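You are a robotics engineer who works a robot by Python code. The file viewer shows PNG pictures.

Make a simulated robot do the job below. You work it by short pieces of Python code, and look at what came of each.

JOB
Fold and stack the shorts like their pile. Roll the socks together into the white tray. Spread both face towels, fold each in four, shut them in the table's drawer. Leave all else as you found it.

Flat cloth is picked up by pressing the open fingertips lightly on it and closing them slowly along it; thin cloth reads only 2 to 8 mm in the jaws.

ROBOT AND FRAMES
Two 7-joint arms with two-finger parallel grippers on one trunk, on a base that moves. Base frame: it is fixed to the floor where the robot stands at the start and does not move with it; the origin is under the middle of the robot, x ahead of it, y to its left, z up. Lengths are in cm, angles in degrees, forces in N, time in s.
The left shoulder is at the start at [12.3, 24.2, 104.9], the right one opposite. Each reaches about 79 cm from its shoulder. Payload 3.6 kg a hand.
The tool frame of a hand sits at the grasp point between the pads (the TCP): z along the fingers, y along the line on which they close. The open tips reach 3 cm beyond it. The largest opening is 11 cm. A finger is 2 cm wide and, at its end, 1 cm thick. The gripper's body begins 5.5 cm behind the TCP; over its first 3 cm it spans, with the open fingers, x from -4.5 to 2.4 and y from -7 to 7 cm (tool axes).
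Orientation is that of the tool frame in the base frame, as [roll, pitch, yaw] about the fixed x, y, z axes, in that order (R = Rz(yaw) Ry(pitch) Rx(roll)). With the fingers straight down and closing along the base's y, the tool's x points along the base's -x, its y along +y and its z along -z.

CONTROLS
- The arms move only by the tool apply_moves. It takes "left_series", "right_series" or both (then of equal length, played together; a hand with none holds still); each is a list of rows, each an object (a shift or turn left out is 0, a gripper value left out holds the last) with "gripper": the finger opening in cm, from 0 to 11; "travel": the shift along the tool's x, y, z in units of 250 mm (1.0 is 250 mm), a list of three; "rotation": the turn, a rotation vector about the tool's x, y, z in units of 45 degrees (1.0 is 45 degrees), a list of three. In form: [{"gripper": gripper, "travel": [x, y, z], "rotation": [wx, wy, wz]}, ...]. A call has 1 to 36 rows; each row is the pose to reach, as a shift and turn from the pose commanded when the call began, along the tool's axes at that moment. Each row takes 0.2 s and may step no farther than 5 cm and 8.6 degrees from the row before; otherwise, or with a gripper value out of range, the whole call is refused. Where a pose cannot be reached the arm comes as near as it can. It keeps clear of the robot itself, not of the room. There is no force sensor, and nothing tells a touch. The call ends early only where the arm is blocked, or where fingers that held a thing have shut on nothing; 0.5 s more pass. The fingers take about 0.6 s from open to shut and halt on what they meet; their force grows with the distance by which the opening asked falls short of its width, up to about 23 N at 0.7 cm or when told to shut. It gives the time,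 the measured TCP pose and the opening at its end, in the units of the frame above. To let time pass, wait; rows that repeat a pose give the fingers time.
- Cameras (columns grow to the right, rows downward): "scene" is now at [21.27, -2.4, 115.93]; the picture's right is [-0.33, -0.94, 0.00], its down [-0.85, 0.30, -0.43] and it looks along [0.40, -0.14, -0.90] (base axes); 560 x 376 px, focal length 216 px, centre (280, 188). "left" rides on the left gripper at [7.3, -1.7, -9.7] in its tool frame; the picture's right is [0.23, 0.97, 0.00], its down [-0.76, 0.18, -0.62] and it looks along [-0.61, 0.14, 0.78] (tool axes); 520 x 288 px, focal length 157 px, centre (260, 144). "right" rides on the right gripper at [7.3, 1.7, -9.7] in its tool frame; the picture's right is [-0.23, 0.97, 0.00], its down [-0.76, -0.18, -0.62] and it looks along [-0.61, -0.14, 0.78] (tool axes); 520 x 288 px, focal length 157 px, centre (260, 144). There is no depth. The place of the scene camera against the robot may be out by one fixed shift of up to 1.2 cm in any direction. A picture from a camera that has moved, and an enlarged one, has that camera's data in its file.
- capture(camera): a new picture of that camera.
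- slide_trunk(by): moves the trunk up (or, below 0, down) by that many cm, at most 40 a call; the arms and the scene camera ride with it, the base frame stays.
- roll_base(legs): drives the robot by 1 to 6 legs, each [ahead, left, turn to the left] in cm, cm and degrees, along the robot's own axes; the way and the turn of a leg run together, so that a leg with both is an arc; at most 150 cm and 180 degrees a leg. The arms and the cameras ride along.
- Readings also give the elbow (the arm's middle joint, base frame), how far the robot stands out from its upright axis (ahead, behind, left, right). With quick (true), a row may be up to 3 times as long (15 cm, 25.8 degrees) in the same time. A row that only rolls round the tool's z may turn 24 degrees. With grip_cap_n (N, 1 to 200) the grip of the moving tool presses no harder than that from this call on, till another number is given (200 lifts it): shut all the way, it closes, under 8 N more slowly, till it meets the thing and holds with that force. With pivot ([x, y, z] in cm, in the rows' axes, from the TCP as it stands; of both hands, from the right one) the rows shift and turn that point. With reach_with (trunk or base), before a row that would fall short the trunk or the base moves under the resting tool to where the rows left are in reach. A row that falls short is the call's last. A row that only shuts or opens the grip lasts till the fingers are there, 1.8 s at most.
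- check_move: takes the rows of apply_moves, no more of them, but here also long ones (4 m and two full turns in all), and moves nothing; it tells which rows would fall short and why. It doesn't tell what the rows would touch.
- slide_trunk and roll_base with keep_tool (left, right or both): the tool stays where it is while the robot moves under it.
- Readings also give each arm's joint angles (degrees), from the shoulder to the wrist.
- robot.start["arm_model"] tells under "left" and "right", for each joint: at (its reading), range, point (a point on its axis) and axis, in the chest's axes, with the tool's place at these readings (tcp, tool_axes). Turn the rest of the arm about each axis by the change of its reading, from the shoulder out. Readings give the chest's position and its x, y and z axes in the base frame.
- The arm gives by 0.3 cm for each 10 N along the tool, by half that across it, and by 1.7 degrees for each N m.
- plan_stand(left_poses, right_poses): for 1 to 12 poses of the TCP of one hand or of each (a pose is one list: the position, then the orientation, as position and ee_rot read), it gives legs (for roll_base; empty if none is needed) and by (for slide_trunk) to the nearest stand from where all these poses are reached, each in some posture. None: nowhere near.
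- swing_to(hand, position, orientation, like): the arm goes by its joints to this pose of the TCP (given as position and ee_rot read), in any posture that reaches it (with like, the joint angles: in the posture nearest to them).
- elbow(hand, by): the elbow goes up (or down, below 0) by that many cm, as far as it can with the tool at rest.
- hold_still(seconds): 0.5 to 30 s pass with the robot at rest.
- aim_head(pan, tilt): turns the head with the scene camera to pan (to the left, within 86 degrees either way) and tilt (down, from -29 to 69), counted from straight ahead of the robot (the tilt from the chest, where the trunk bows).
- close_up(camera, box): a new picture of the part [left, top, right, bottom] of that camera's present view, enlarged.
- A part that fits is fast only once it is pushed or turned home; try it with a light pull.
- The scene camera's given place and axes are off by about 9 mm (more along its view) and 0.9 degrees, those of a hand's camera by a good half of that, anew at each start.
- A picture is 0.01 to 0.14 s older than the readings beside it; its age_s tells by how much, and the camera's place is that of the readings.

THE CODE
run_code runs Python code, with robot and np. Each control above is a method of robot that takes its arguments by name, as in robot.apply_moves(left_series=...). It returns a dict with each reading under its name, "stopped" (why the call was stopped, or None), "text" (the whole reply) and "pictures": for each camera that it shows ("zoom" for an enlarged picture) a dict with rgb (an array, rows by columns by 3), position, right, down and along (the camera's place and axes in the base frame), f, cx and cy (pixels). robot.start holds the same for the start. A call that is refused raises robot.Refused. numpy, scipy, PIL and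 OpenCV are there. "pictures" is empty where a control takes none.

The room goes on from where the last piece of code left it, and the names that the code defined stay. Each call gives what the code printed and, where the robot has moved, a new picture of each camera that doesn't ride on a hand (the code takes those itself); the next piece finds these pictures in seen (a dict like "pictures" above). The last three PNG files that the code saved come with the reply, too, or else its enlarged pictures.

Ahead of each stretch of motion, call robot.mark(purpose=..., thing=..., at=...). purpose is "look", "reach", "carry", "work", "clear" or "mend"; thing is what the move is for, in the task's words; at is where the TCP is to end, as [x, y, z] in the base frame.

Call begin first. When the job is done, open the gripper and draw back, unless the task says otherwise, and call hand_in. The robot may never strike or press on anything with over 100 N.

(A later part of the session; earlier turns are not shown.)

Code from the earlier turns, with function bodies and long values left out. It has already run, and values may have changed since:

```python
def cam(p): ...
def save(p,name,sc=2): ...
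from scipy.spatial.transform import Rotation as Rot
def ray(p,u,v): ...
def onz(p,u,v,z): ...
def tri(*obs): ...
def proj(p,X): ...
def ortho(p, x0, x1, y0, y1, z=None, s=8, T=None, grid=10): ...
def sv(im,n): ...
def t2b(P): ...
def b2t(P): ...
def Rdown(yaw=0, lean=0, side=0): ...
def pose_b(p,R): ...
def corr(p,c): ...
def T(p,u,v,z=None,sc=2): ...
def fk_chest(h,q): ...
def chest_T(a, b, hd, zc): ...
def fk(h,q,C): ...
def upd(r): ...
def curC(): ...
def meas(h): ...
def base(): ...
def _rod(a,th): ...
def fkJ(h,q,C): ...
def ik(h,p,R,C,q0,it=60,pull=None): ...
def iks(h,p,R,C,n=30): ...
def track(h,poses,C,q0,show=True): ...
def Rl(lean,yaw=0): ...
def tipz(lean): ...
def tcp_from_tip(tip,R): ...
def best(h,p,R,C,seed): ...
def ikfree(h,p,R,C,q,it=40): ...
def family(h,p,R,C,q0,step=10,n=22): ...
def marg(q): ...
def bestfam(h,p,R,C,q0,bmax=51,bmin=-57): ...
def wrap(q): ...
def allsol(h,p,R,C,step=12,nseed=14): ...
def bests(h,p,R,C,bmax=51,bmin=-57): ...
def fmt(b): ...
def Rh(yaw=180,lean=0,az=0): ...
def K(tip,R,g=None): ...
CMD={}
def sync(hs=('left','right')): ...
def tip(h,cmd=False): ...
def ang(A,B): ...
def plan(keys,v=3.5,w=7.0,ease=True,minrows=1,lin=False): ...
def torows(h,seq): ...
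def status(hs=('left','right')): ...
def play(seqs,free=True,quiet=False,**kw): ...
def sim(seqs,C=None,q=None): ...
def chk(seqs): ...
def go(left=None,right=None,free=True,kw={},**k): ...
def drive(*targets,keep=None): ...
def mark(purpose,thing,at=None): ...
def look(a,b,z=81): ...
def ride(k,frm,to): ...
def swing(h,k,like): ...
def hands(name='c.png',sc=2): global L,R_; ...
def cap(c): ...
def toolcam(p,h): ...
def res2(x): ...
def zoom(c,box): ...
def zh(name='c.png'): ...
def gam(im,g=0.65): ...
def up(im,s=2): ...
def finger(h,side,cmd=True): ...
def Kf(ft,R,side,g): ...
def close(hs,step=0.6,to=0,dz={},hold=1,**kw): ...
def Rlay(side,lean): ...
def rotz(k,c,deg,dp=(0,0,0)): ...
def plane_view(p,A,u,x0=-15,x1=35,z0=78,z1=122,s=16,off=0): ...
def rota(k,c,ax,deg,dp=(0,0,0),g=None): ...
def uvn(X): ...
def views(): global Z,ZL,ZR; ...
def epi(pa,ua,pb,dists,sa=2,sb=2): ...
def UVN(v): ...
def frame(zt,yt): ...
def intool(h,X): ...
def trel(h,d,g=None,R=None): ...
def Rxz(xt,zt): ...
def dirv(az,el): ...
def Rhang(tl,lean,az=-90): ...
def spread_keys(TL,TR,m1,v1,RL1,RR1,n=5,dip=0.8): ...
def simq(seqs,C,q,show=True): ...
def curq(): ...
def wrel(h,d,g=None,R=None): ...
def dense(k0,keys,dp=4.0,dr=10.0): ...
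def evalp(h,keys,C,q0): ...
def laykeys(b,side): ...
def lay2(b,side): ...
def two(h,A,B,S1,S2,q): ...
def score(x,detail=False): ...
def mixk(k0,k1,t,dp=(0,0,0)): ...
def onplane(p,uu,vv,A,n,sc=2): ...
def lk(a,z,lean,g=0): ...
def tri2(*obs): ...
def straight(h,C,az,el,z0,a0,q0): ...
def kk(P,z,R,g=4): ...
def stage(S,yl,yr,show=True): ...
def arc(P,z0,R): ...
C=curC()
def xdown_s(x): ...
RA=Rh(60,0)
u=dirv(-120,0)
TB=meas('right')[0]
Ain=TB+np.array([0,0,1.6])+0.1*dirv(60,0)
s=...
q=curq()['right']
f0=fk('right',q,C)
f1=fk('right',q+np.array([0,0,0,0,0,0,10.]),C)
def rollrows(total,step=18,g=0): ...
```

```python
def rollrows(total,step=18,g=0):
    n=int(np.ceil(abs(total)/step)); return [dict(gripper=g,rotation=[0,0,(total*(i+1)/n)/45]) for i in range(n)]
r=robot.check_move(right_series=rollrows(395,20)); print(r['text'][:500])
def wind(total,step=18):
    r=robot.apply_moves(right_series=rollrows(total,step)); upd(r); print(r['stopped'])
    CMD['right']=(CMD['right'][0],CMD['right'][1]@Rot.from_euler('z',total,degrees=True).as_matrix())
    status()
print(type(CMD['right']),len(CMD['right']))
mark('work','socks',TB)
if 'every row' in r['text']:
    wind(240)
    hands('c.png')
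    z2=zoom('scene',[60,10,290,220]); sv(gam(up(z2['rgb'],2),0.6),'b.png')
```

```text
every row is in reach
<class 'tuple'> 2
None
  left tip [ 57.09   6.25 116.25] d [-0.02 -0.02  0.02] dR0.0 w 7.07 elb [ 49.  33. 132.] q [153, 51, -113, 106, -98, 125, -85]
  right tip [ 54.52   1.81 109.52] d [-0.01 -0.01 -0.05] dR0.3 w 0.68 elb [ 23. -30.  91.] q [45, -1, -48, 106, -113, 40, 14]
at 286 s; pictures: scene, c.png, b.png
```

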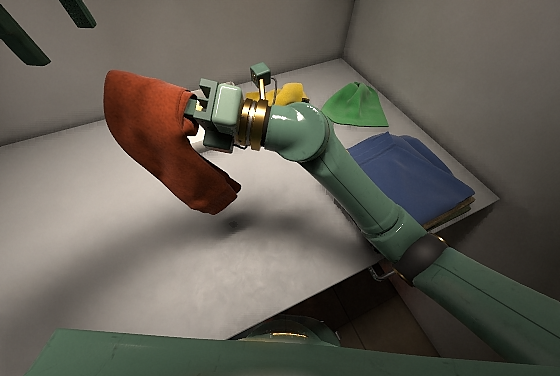

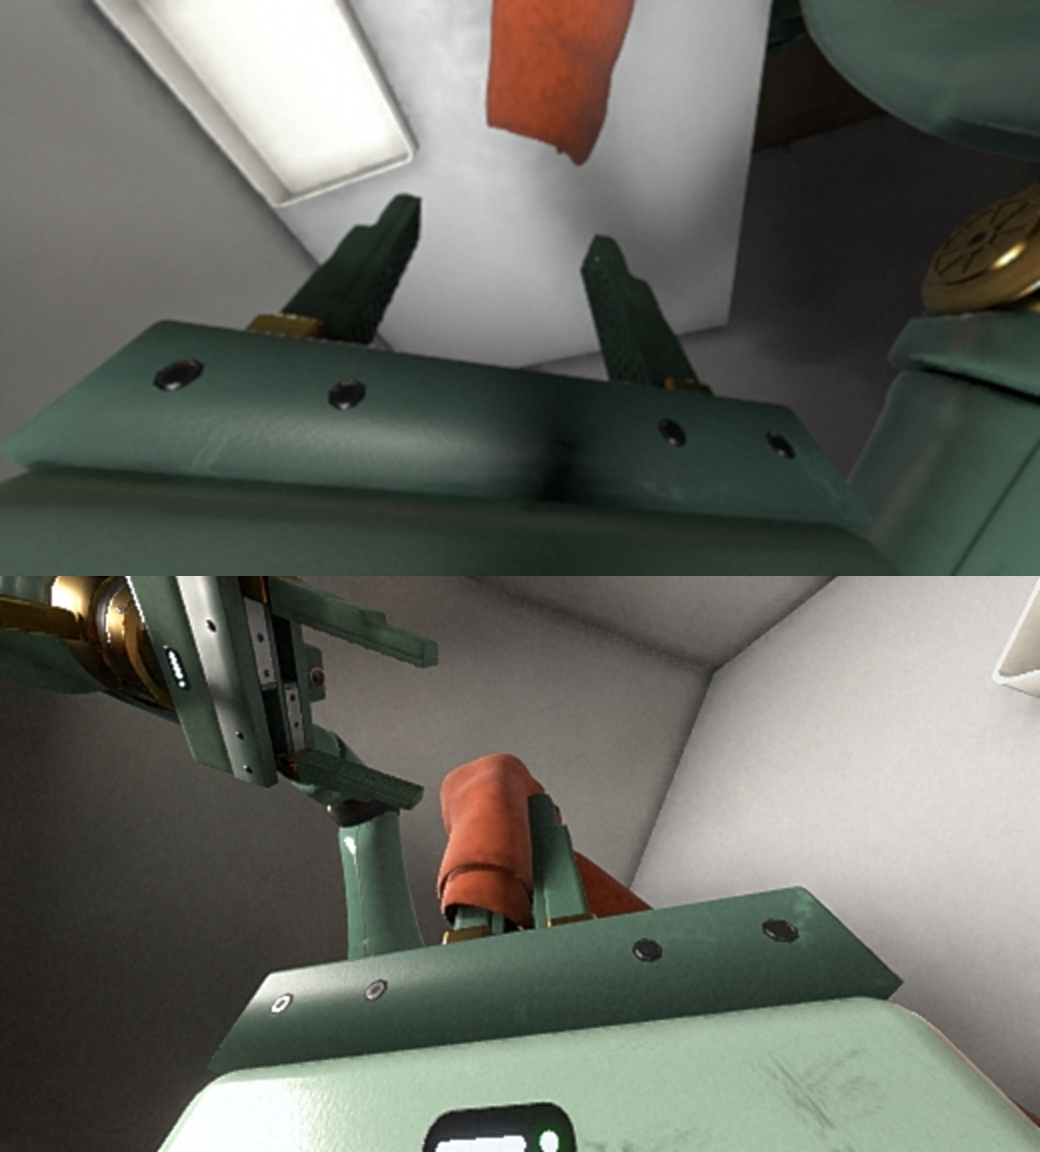

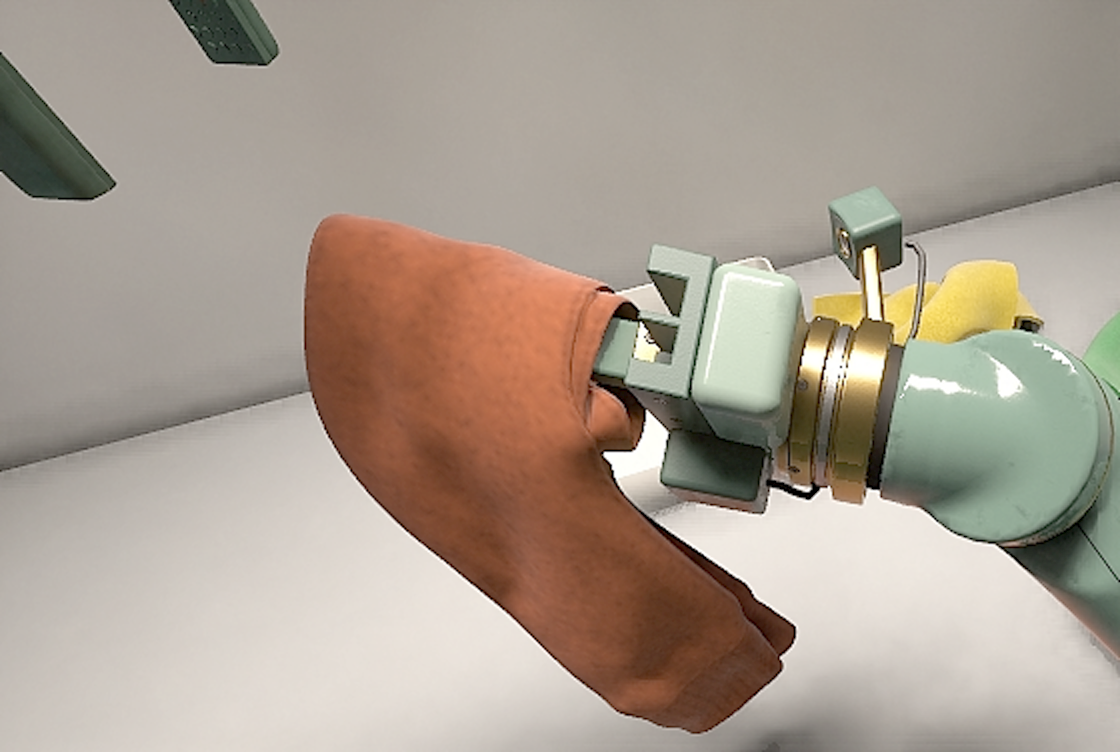

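```python
p=cap('scene'); n_=dirv(150,0)
im=plane_view(p,TB+1.8*n_,u,-12,24,82,120,18,0); sv(gam(im,0.6),'a.png')
z2=zoom('scene',[290,100,520,300]); sv(gam(up(z2['rgb'],2),0.7),'b.png')
```

```text
at 288 s; pictures: a.png, b.png
```

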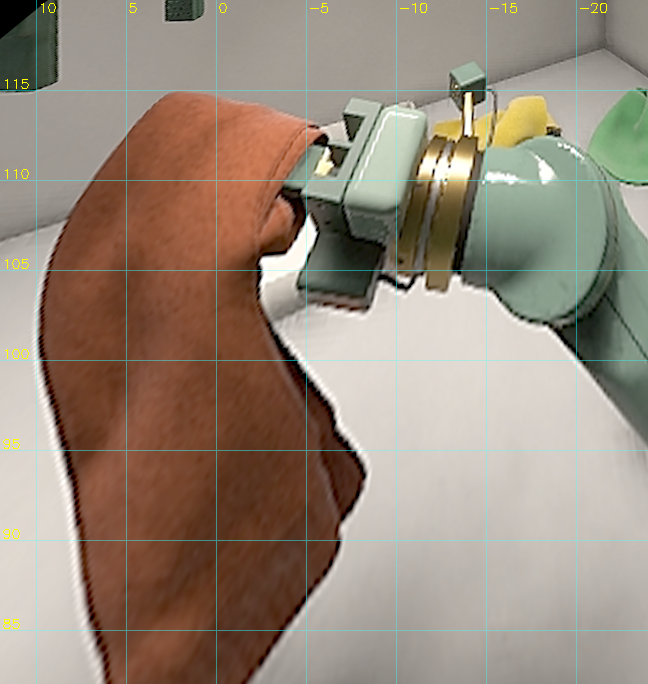

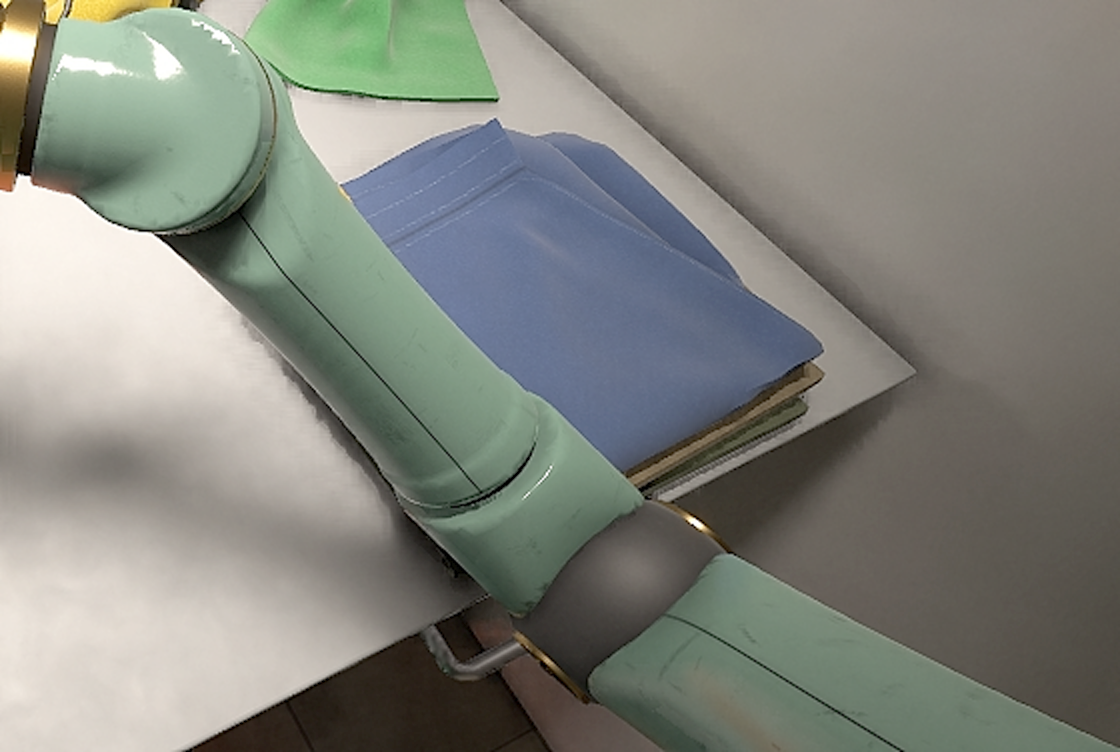

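```python
C=curC(); qa=curq()['right']
xw2,c=straight('right',C,60,-5,101,53,[70,30,-80,100]); print(np.round(xw2),c,xdown_s(xw2))
for j5,j7 in [(-90,150),(-60,150),(-30,130)]:
    qb=np.r_[xw2,j5,0,j7]; print(j5,j7)
    for t in np.linspace(0,1,6):
        f=fk('right',qa+(qb-qa)*t,C); z=f[1][:,2]
        print('  %.2f'%t,np.round(f[0]),'az %.0f el %.0f'%(np.degrees(np.arctan2(z[1],z[0])),np.degrees(np.arcsin(z[2]))),'x',np.round(f[1][:,0],2),'elb',np.round(f[2][3]))
print(tip('left'))
```

```text
[ 83.  19. -94. 105.] 7.891868165540573e-08 -288.0
-90 150
  0.00 [ 53.  -1. 109.] az 60 el 10 x [ 0.71 -0.51  0.49] elb [ 23. -30.  91.]
  0.20 [ 52.   1. 109.] az 63 el 8 x [ 0.87 -0.47  0.17] elb [ 24. -33.  93.]
  0.40 [ 51.   2. 107.] az 65 el 5 x [ 0.89 -0.41 -0.19] elb [ 26. -36.  96.]
  0.60 [ 51.   2. 105.] az 65 el 1 x [ 0.76 -0.35 -0.55] elb [ 27. -38.  99.]
  0.80 [ 52.  -0. 103.] az 63 el -2 x [ 0.49 -0.28 -0.82] elb [ 27. -41. 103.]
  1.00 [ 53.  -3. 101.] az 60 el -5 x [ 0.14 -0.18 -0.97] elb [ 27. -43. 106.]
-60 150
  0.00 [ 53.  -1. 109.] az 60 el 10 x [ 0.71 -0.51  0.49] elb [ 23. -30.  91.]
  0.20 [ 51.   2. 109.] az 65 el 9 x [ 0.9  -0.43  0.09] elb [ 24. -33.  93.]
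  0.40 [ 50.   3. 108.] az 68 el 7 x [ 0.88 -0.3  -0.37] elb [ 26. -36.  96.]
  0.60 [ 50.   2. 106.] az 68 el 4 x [ 0.61 -0.19 -0.77] elb [ 27. -38.  99.]
  0.80 [ 51.   0. 103.] az 66 el -0 x [ 0.16 -0.08 -0.98] elb [ 27. -41. 103.]
  1.00 [ 53.  -3. 101.] az 60 el -5 x [-0.31  0.08 -0.95] elb [ 27. -43. 106.]
-30 130
  0.00 [ 53.  -1. 109.] az 60 el 10 x [ 0.71 -0.51  0.49] elb [ 23. -30.  91.]
  0.20 [ 51.   2. 110.] az 68 el 11 x [ 0.92 -0.39  0.07] elb [ 24. -33.  93.]
  0.40 [ 49.   3. 109.] az 71 el 10 x [ 0.88 -0.22 -0.41] elb [ 26. -36.  96.]
  0.60 [ 49.   2. 107.] az 71 el 7 x [ 0.57 -0.09 -0.82] elb [ 27. -38.  99.]
  0.80 [ 51.   0. 104.] az 67 el 2 x [ 0.06  0.01 -1.  ] elb [ 27. -41. 103.]
  1.00 [ 53.  -3. 101.] az 60 el -5 x [-0.45  0.17 -0.88] elb [ 27. -43. 106.]
[ 57.09   6.25 116.25]
at 288 s; pictures: none, as the robot has not moved
```

```python
qb=np.r_[xw2,-60,0,150]; fb=fk('right',qb,C)
mark('work','socks',fb[0])
swing('right',(fb[0],fb[1],0),qb)
hands('c.png')
z2=zoom('scene',[80,40,310,250]); sv(gam(up(z2['rgb'],2),0.6),'b.png')
```

```text
Traceback (most recent call last):
  File "code138", line 3, in <module>
    swing('right',(fb[0],fb[1],0),qb)
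    ~~~~~^^^^^^^^^^^^^^^^^^^^^^^^^^^^
  File "code16", line 4, in swing
    r=upd(robot.swing_to(hand=h,position=pb[:3],orientation=pb[3:],like=[float(x) for x in like]));CMD[h]=(k[0],k[1]);print(r['stopped']);status([h]);sync([h]);return r
          ~~~~~~~~~~~~~~^^^^^^^^^^^^^^^^^^^^^^^^^^^^^^^^^^^^^^^^^^^^^^^^^^^^^^^^^^^^^^^^^^^^^^^^^
Refused: it found no way there; nothing moved
at 288 s; pictures: scene
```

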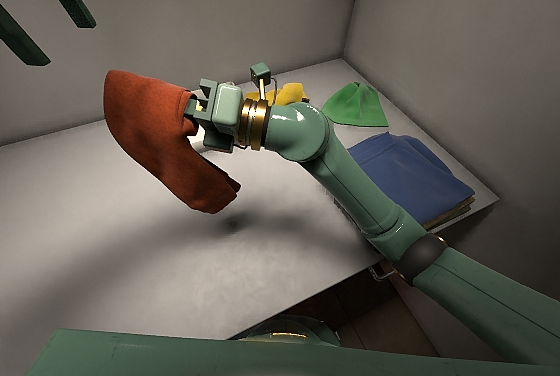

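```python
xw3,c=straight('right',C,60,-4,108,53,[70,30,-80,100]); print(np.round(xw3),c,xdown_s(xw3),fk('right',np.r_[xw3,0,0,0],C)[0],fk('right',np.r_[xw3,0,0,0],C)[2][3])
for j5,j7 in [(-60,150),(-80,120)]:
    qb=np.r_[xw3,j5,0,j7]; fb=fk('right',qb,C)
    try:
        mark('work','socks',fb[0]); swing('right',(fb[0],fb[1],0),qb); print('done',j5,j7); break
    except robot.Refused as e: print(j5,j7,e)
hands('c.png')
z2=zoom('scene',[80,40,310,250]); sv(gam(up(z2['rgb'],2),0.6),'b.png')
```

```text
[ 94.  22. -94. 109.] 7.803465739254376e-08 -278.0 [ 53.    -5.26 108.  ] [ 26.67 -45.08 111.72]
None
  right tip [ 54.51  -2.64 107.78] d [ 0.01  0.02 -0.01] dR0.3 w 0.68 elb [ 27. -45. 112.] q [94, 22, -94, 109, -58, 1, 147]
done -60 150
at 292 s; pictures: scene, c.png, b.png
```

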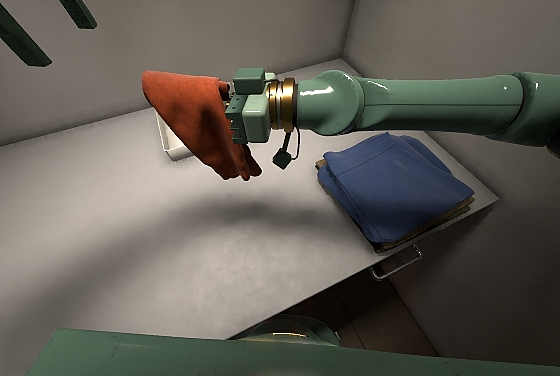

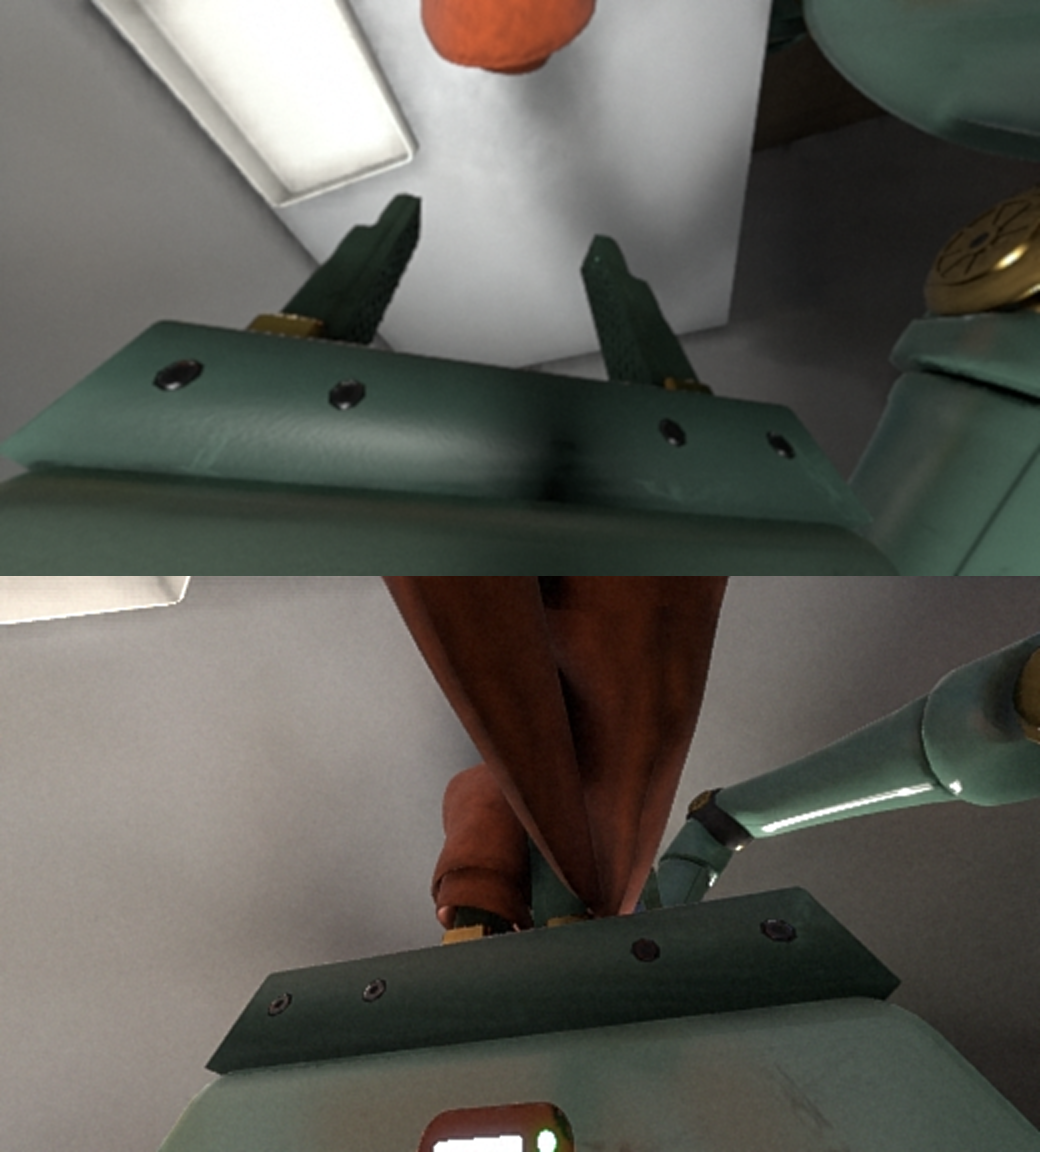

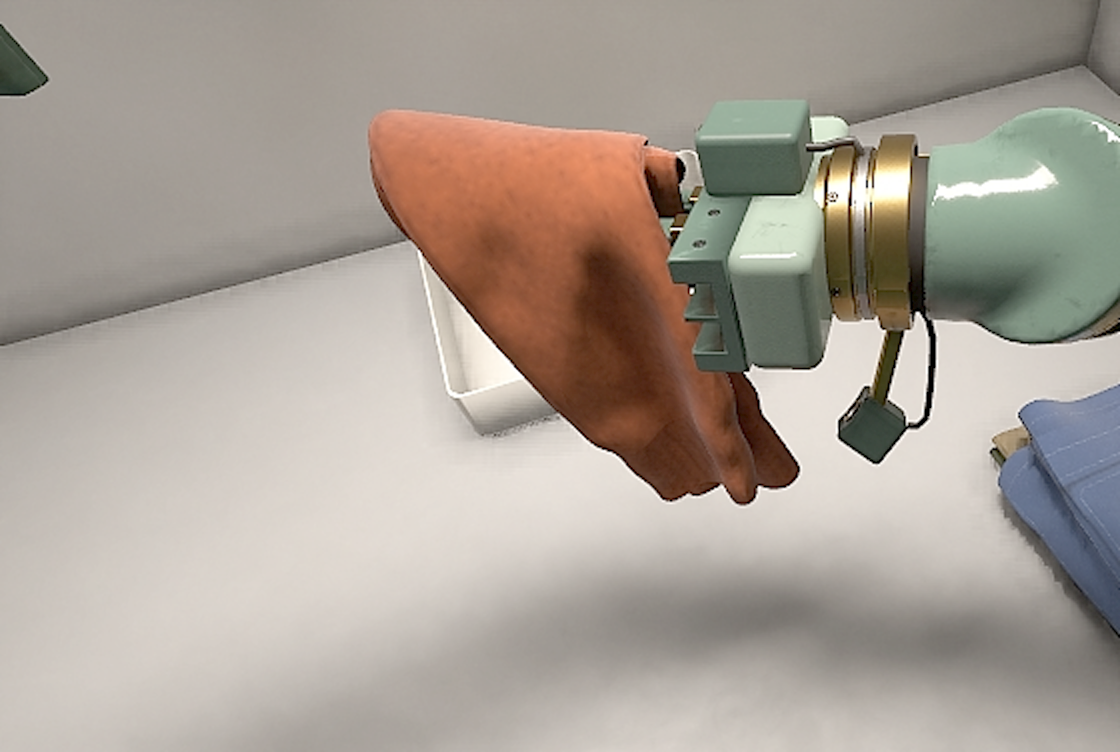

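```python
TB=meas('right')[0]
p=cap('scene')
im=plane_view(p,TB+2.5*n_,u,-12,20,86,116,20,0); sv(gam(im,0.6),'a.png')
Rr=cap('right'); sv(gam(up(Rr['rgb'],2),0.6),'b.png')
for el,z0 in [(-12,103),(-15,100),(-12,98),(-8,100)]:
    x,c=straight('right',C,60,el,z0,53,[70,30,-80,100]); f=fk('right',np.r_[x,160,0,169],C); print(el,z0,np.round(x),np.round(f[0]),np.round(f[2][3]),xdown_s(x),np.round(f[1][:,0],2))
```

```text
-12 103 [  98.   21. -102.  107.] [ 53.  -6. 103.] [ 27. -45. 113.] -276.0 [ 0.83 -0.38  0.41]
-15 100 [  97.   20. -105.  106.] [ 53.  -6. 100.] [ 27. -44. 113.] -278.0 [ 0.85 -0.37  0.38]
-12 98 [  89.   19. -102.  104.] [53. -5. 98.] [ 27. -44. 109.] -284.0 [ 0.86 -0.43  0.28]
-8 100 [ 86.  19. -97. 105.] [ 53.  -4. 100.] [ 27. -44. 107.] -286.0 [ 0.85 -0.45  0.26]
at 293 s; pictures: a.png, b.png
```

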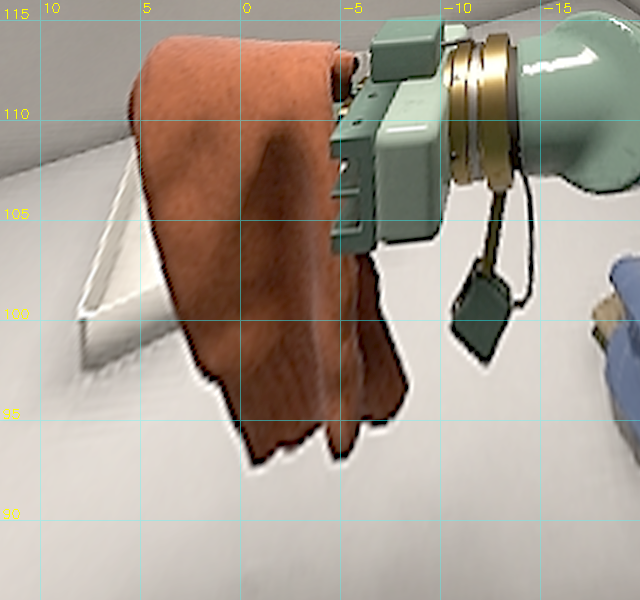

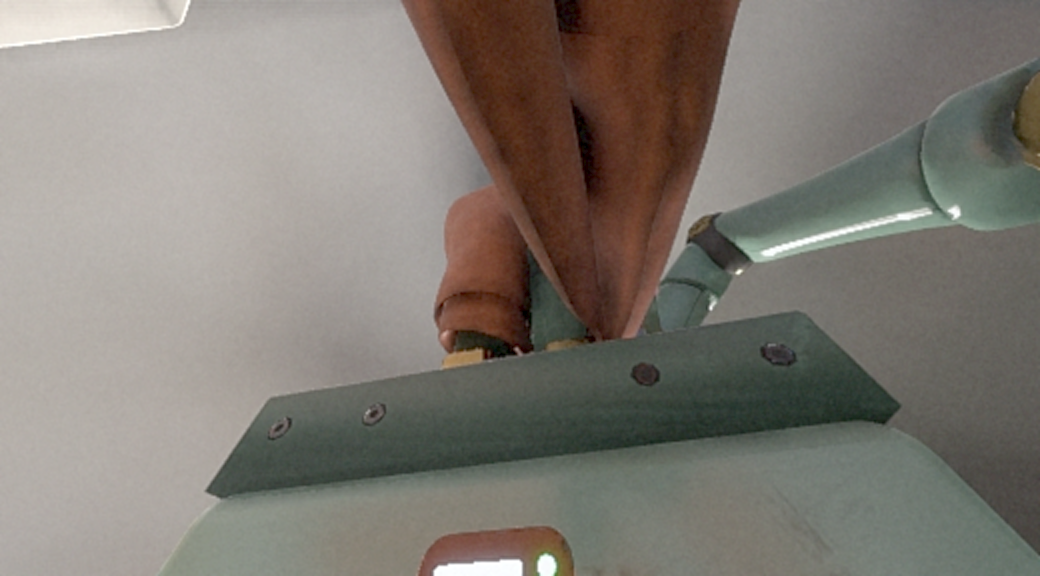

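```python
done=False
for el,z0 in [(-18,98),(-16,101),(-14,104)]:
    x,c=straight('right',C,60,el,z0,53,[70,30,-80,100]); qb=np.r_[x,157,0,166]; fb=fk('right',qb,C)
    try:
        mark('work','socks',fb[0]); swing('right',(fb[0],fb[1],0),qb); print('done',el,z0); break
    except robot.Refused as e: print(el,z0,e)
hands('c.png')
z2=zoom('scene',[110,50,340,260]); sv(gam(up(z2['rgb'],2),0.6),'b.png')
```

```text
-18 98 it found no way there; nothing moved
-16 101 it found no way there; nothing moved
-14 104 it found no way there; nothing moved
at 293 s; pictures: scene, c.png, b.png
```

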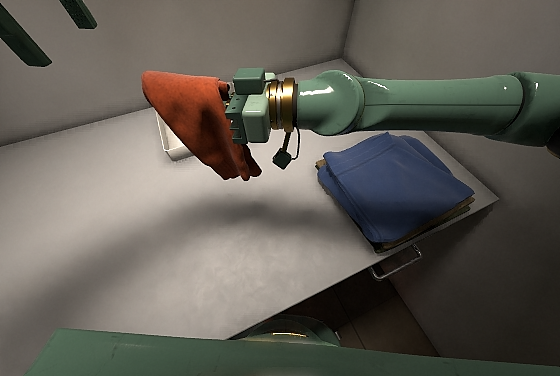

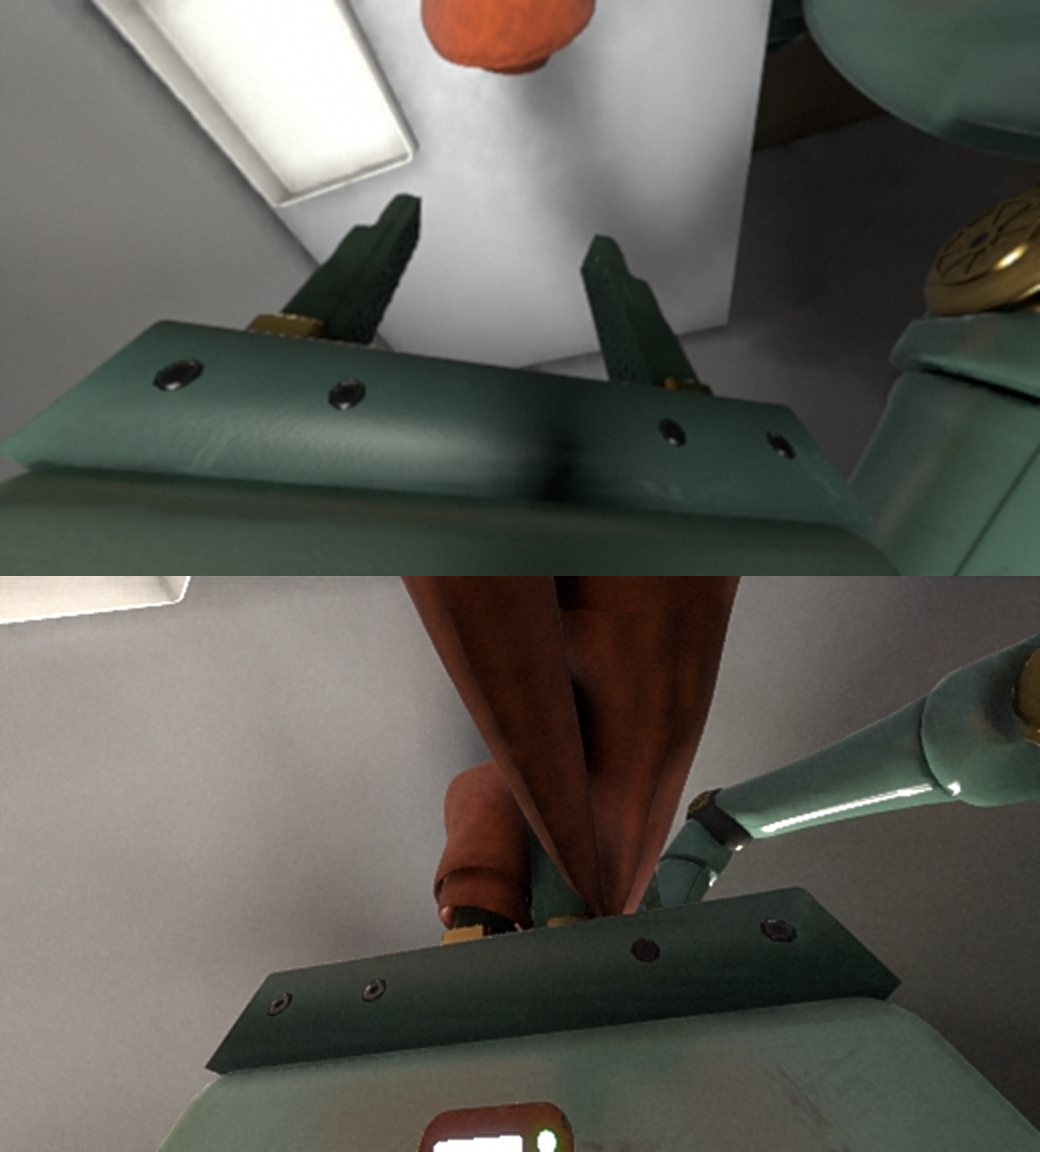

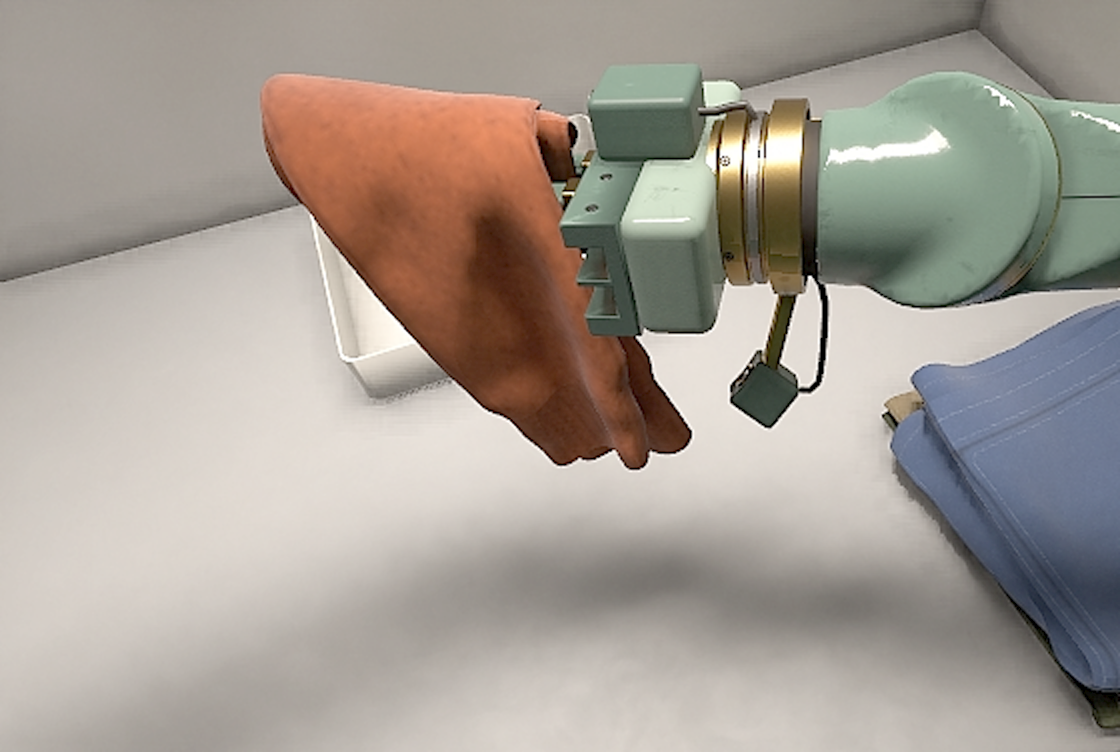

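```python
done=False
for el,z0 in [(-16,107),(-16,109)]:
  for j5,j7 in [(157,166),(150,158),(120,160),(70,160)]:
    x,c=straight('right',C,60,el,z0,53,[70,30,-80,100]); qb=np.r_[x,j5,0,j7]; fb=fk('right',qb,C)
    try:
        mark('work','socks',fb[0]); swing('right',(fb[0],fb[1],0),qb); print('done',el,z0,j5,j7); done=True; break
    except robot.Refused as e: print(el,z0,j5,j7,e)
  if done: break
hands('c.png')
z2=zoom('scene',[110,30,340,240]); sv(gam(up(z2['rgb'],2),0.6),'b.png')
```

```text
-16 107 157 166 it found no way there; nothing moved
-16 107 150 158 it found no way there; nothing moved
-16 107 120 160 it found no way there; nothing moved
None
  right tip [ 54.39  -3.09 106.09] d [-0.05 -0.02 -0.07] dR0.2 w 0.68 elb [ 27. -44. 119.] q [109, 20, -106, 109, 69, -2, 160]
done -16 107 70 160
at 297 s; pictures: scene, c.png, b.png
```

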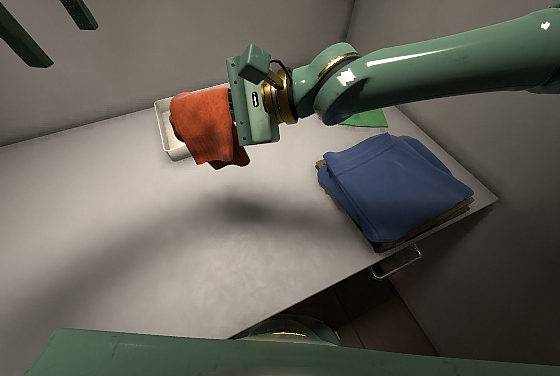

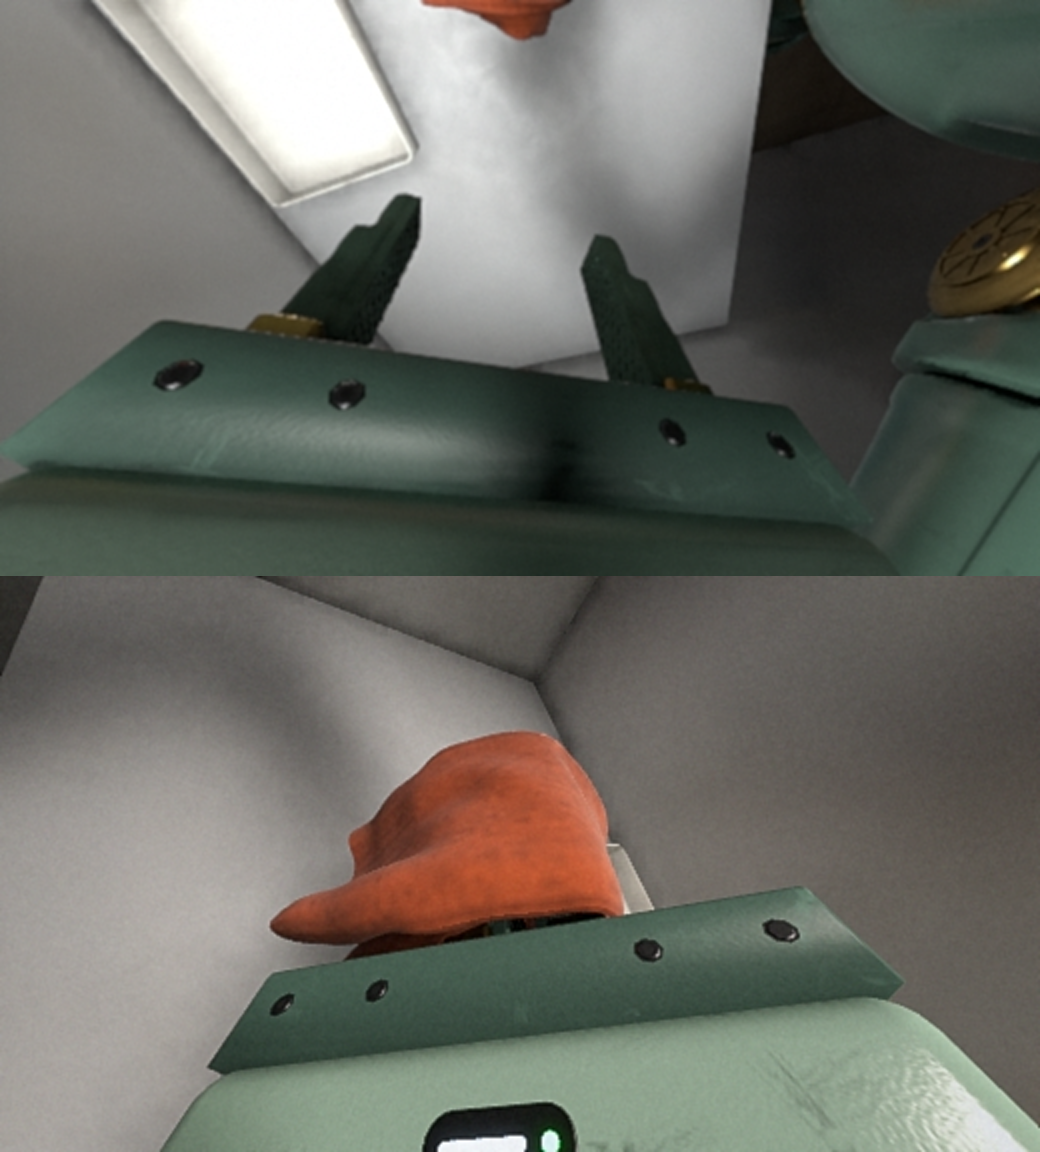

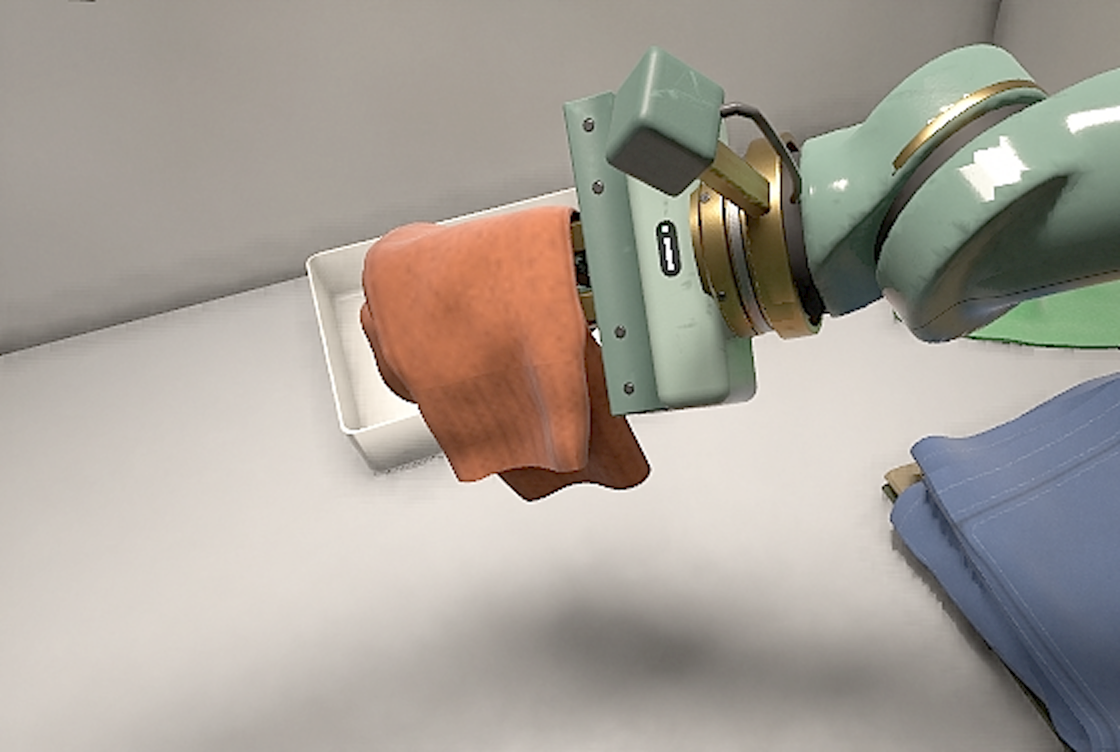

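```python
done=False
for el,z0 in [(-14,100),(-14,104),(-14,107)]:
  for j5,j7 in [(154,162),(145,160)]:
    x,c=straight('right',C,60,el,z0,53,[70,30,-80,100]); qb=np.r_[x,j5,0,j7]; fb=fk('right',qb,C)
    try:
        mark('work','socks',fb[0]); swing('right',(fb[0],fb[1],0),qb); print('done',el,z0,j5,j7); done=True; break
    except robot.Refused as e: print(el,z0,j5,j7,e)
  if done: break
hands('c.png')
z2=zoom('scene',[130,60,330,240]); sv(gam(up(z2['rgb'],2),0.6),'b.png')
```

```text
-14 100 154 162 it found no way there; nothing moved
-14 100 145 160 it found no way there; nothing moved
-14 104 154 162 it found no way there; nothing moved
-14 104 145 160 it found no way there; nothing moved
-14 107 154 162 it found no way there; nothing moved
-14 107 145 160 it found no way there; nothing moved
at 297 s; pictures: scene, c.png, b.png
```

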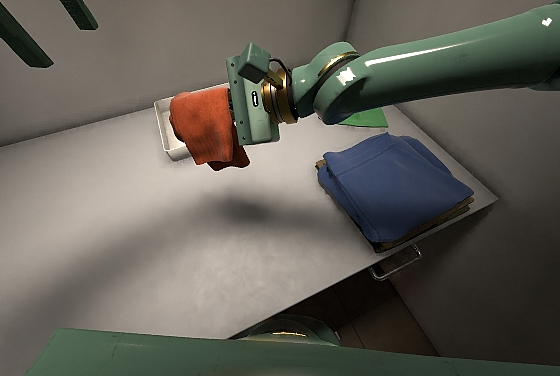

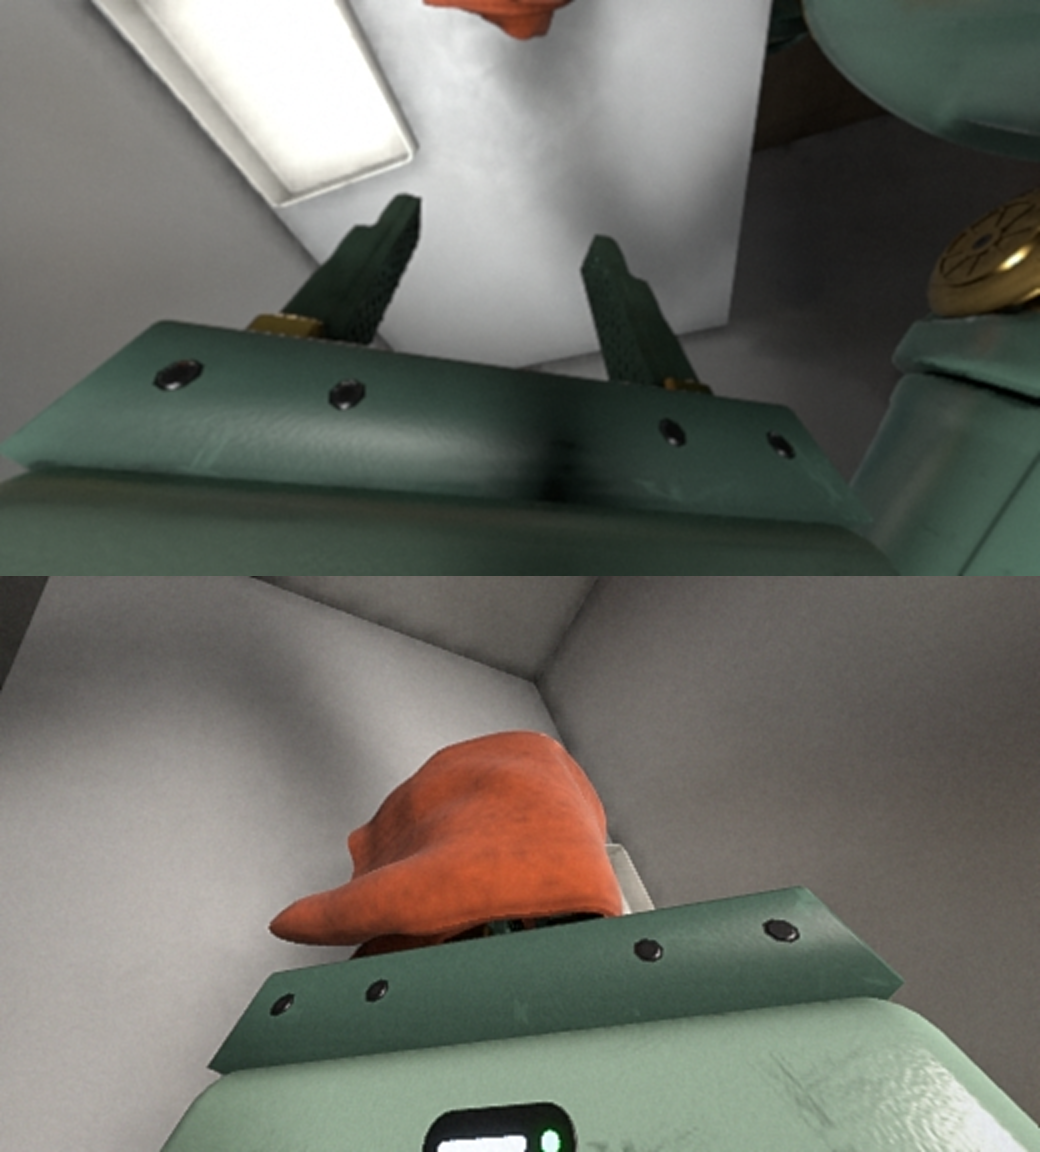

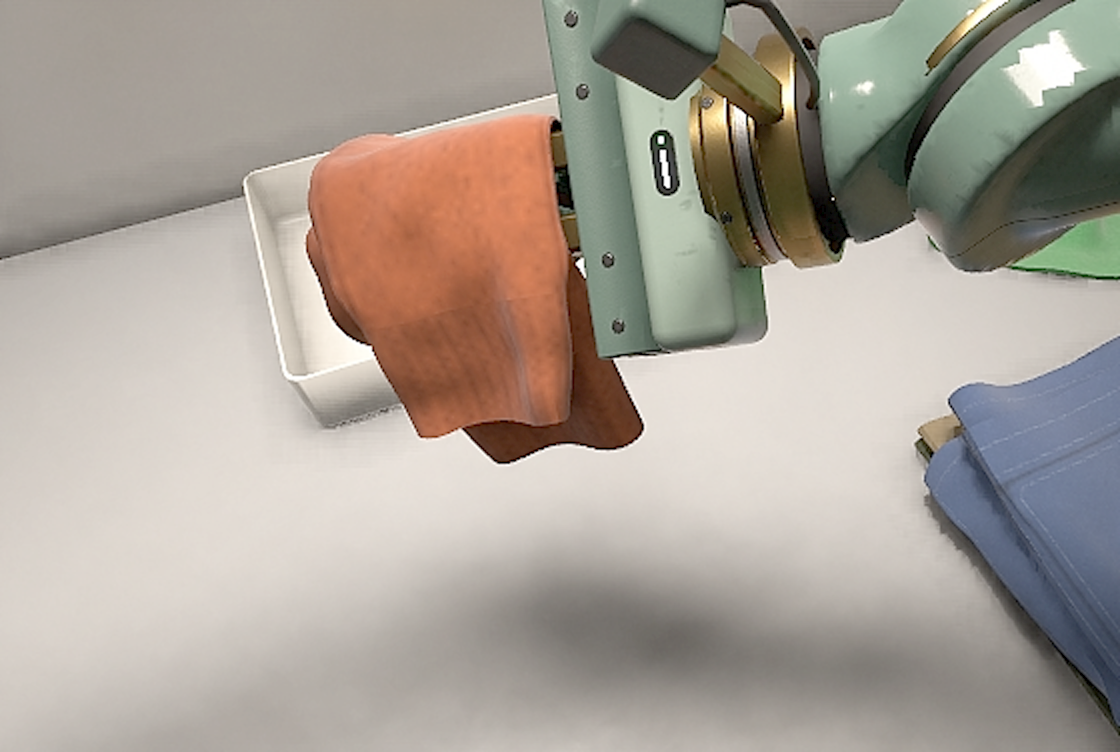

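```python
done=False; cands=[]
for el,z0 in [(-6,101),(-6,105),(-10,108),(-6,110)]:
  for j5,j7 in [(152,160),(140,155),(120,160)]:
    for j6 in (-10,10):
        x,c=straight('right',C,60,el,z0,53,[70,30,-80,100]); qb=np.r_[x,j5,j6,j7]; fb=fk('right',qb,C); z=fb[1][:,2]
        cands.append((el,z0,j5,j6,j7,qb,fb,np.degrees(np.arctan2(z[1],z[0])),np.degrees(np.arcsin(z[2]))))
for c_ in cands[:6]: print(c_[:5],np.round(c_[6][0]),'az %.0f el %.0f'%c_[7:])
cands=[c_ for c_ in cands if c_[8]<-5]
cands.sort(key=lambda c_:-(c_[2]+c_[4]))
for el,z0,j5,j6,j7,qb,fb,az_,el_ in cands:
    try:
        mark('work','socks',fb[0]); swing('right',(fb[0],fb[1],0),qb); print('done',el,z0,j5,j6,j7,az_,el_); done=True; break
    except robot.Refused as e: print(el,z0,j5,j6,j7,e)
hands('c.png')
z2=zoom('scene',[130,60,330,240]); sv(gam(up(z2['rgb'],2),0.6),'b.png')
```

```text
(-6, 101, 152, -10, 160) [ 50.  -3. 100.] az 68 el -8
(-6, 101, 152, 10, 160) [ 55.  -5. 101.] az 51 el -5
(-6, 101, 140, -10, 155) [ 51.  -3. 100.] az 68 el -10
(-6, 101, 140, 10, 155) [ 55.  -5. 102.] az 52 el -3
(-6, 101, 120, -10, 160) [51. -3. 99.] az 66 el -12
(-6, 101, 120, 10, 160) [ 55.  -5. 103.] az 53 el -0
-6 101 152 -10 160 it found no way there; nothing moved
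-6 105 152 -10 160 it found no way there; nothing moved
None
  right tip [ 51.69  -2.18 105.94] d [-0.03  0.03  0.04] dR0.3 w 0.68 elb [ 27. -45. 117.] q [104, 22, -101, 110, 154, -9, 158]
done -10 108 152 -10 160 67.72231770168122 -14.248444932134852
at 300 s; pictures: scene, c.png, b.png
```

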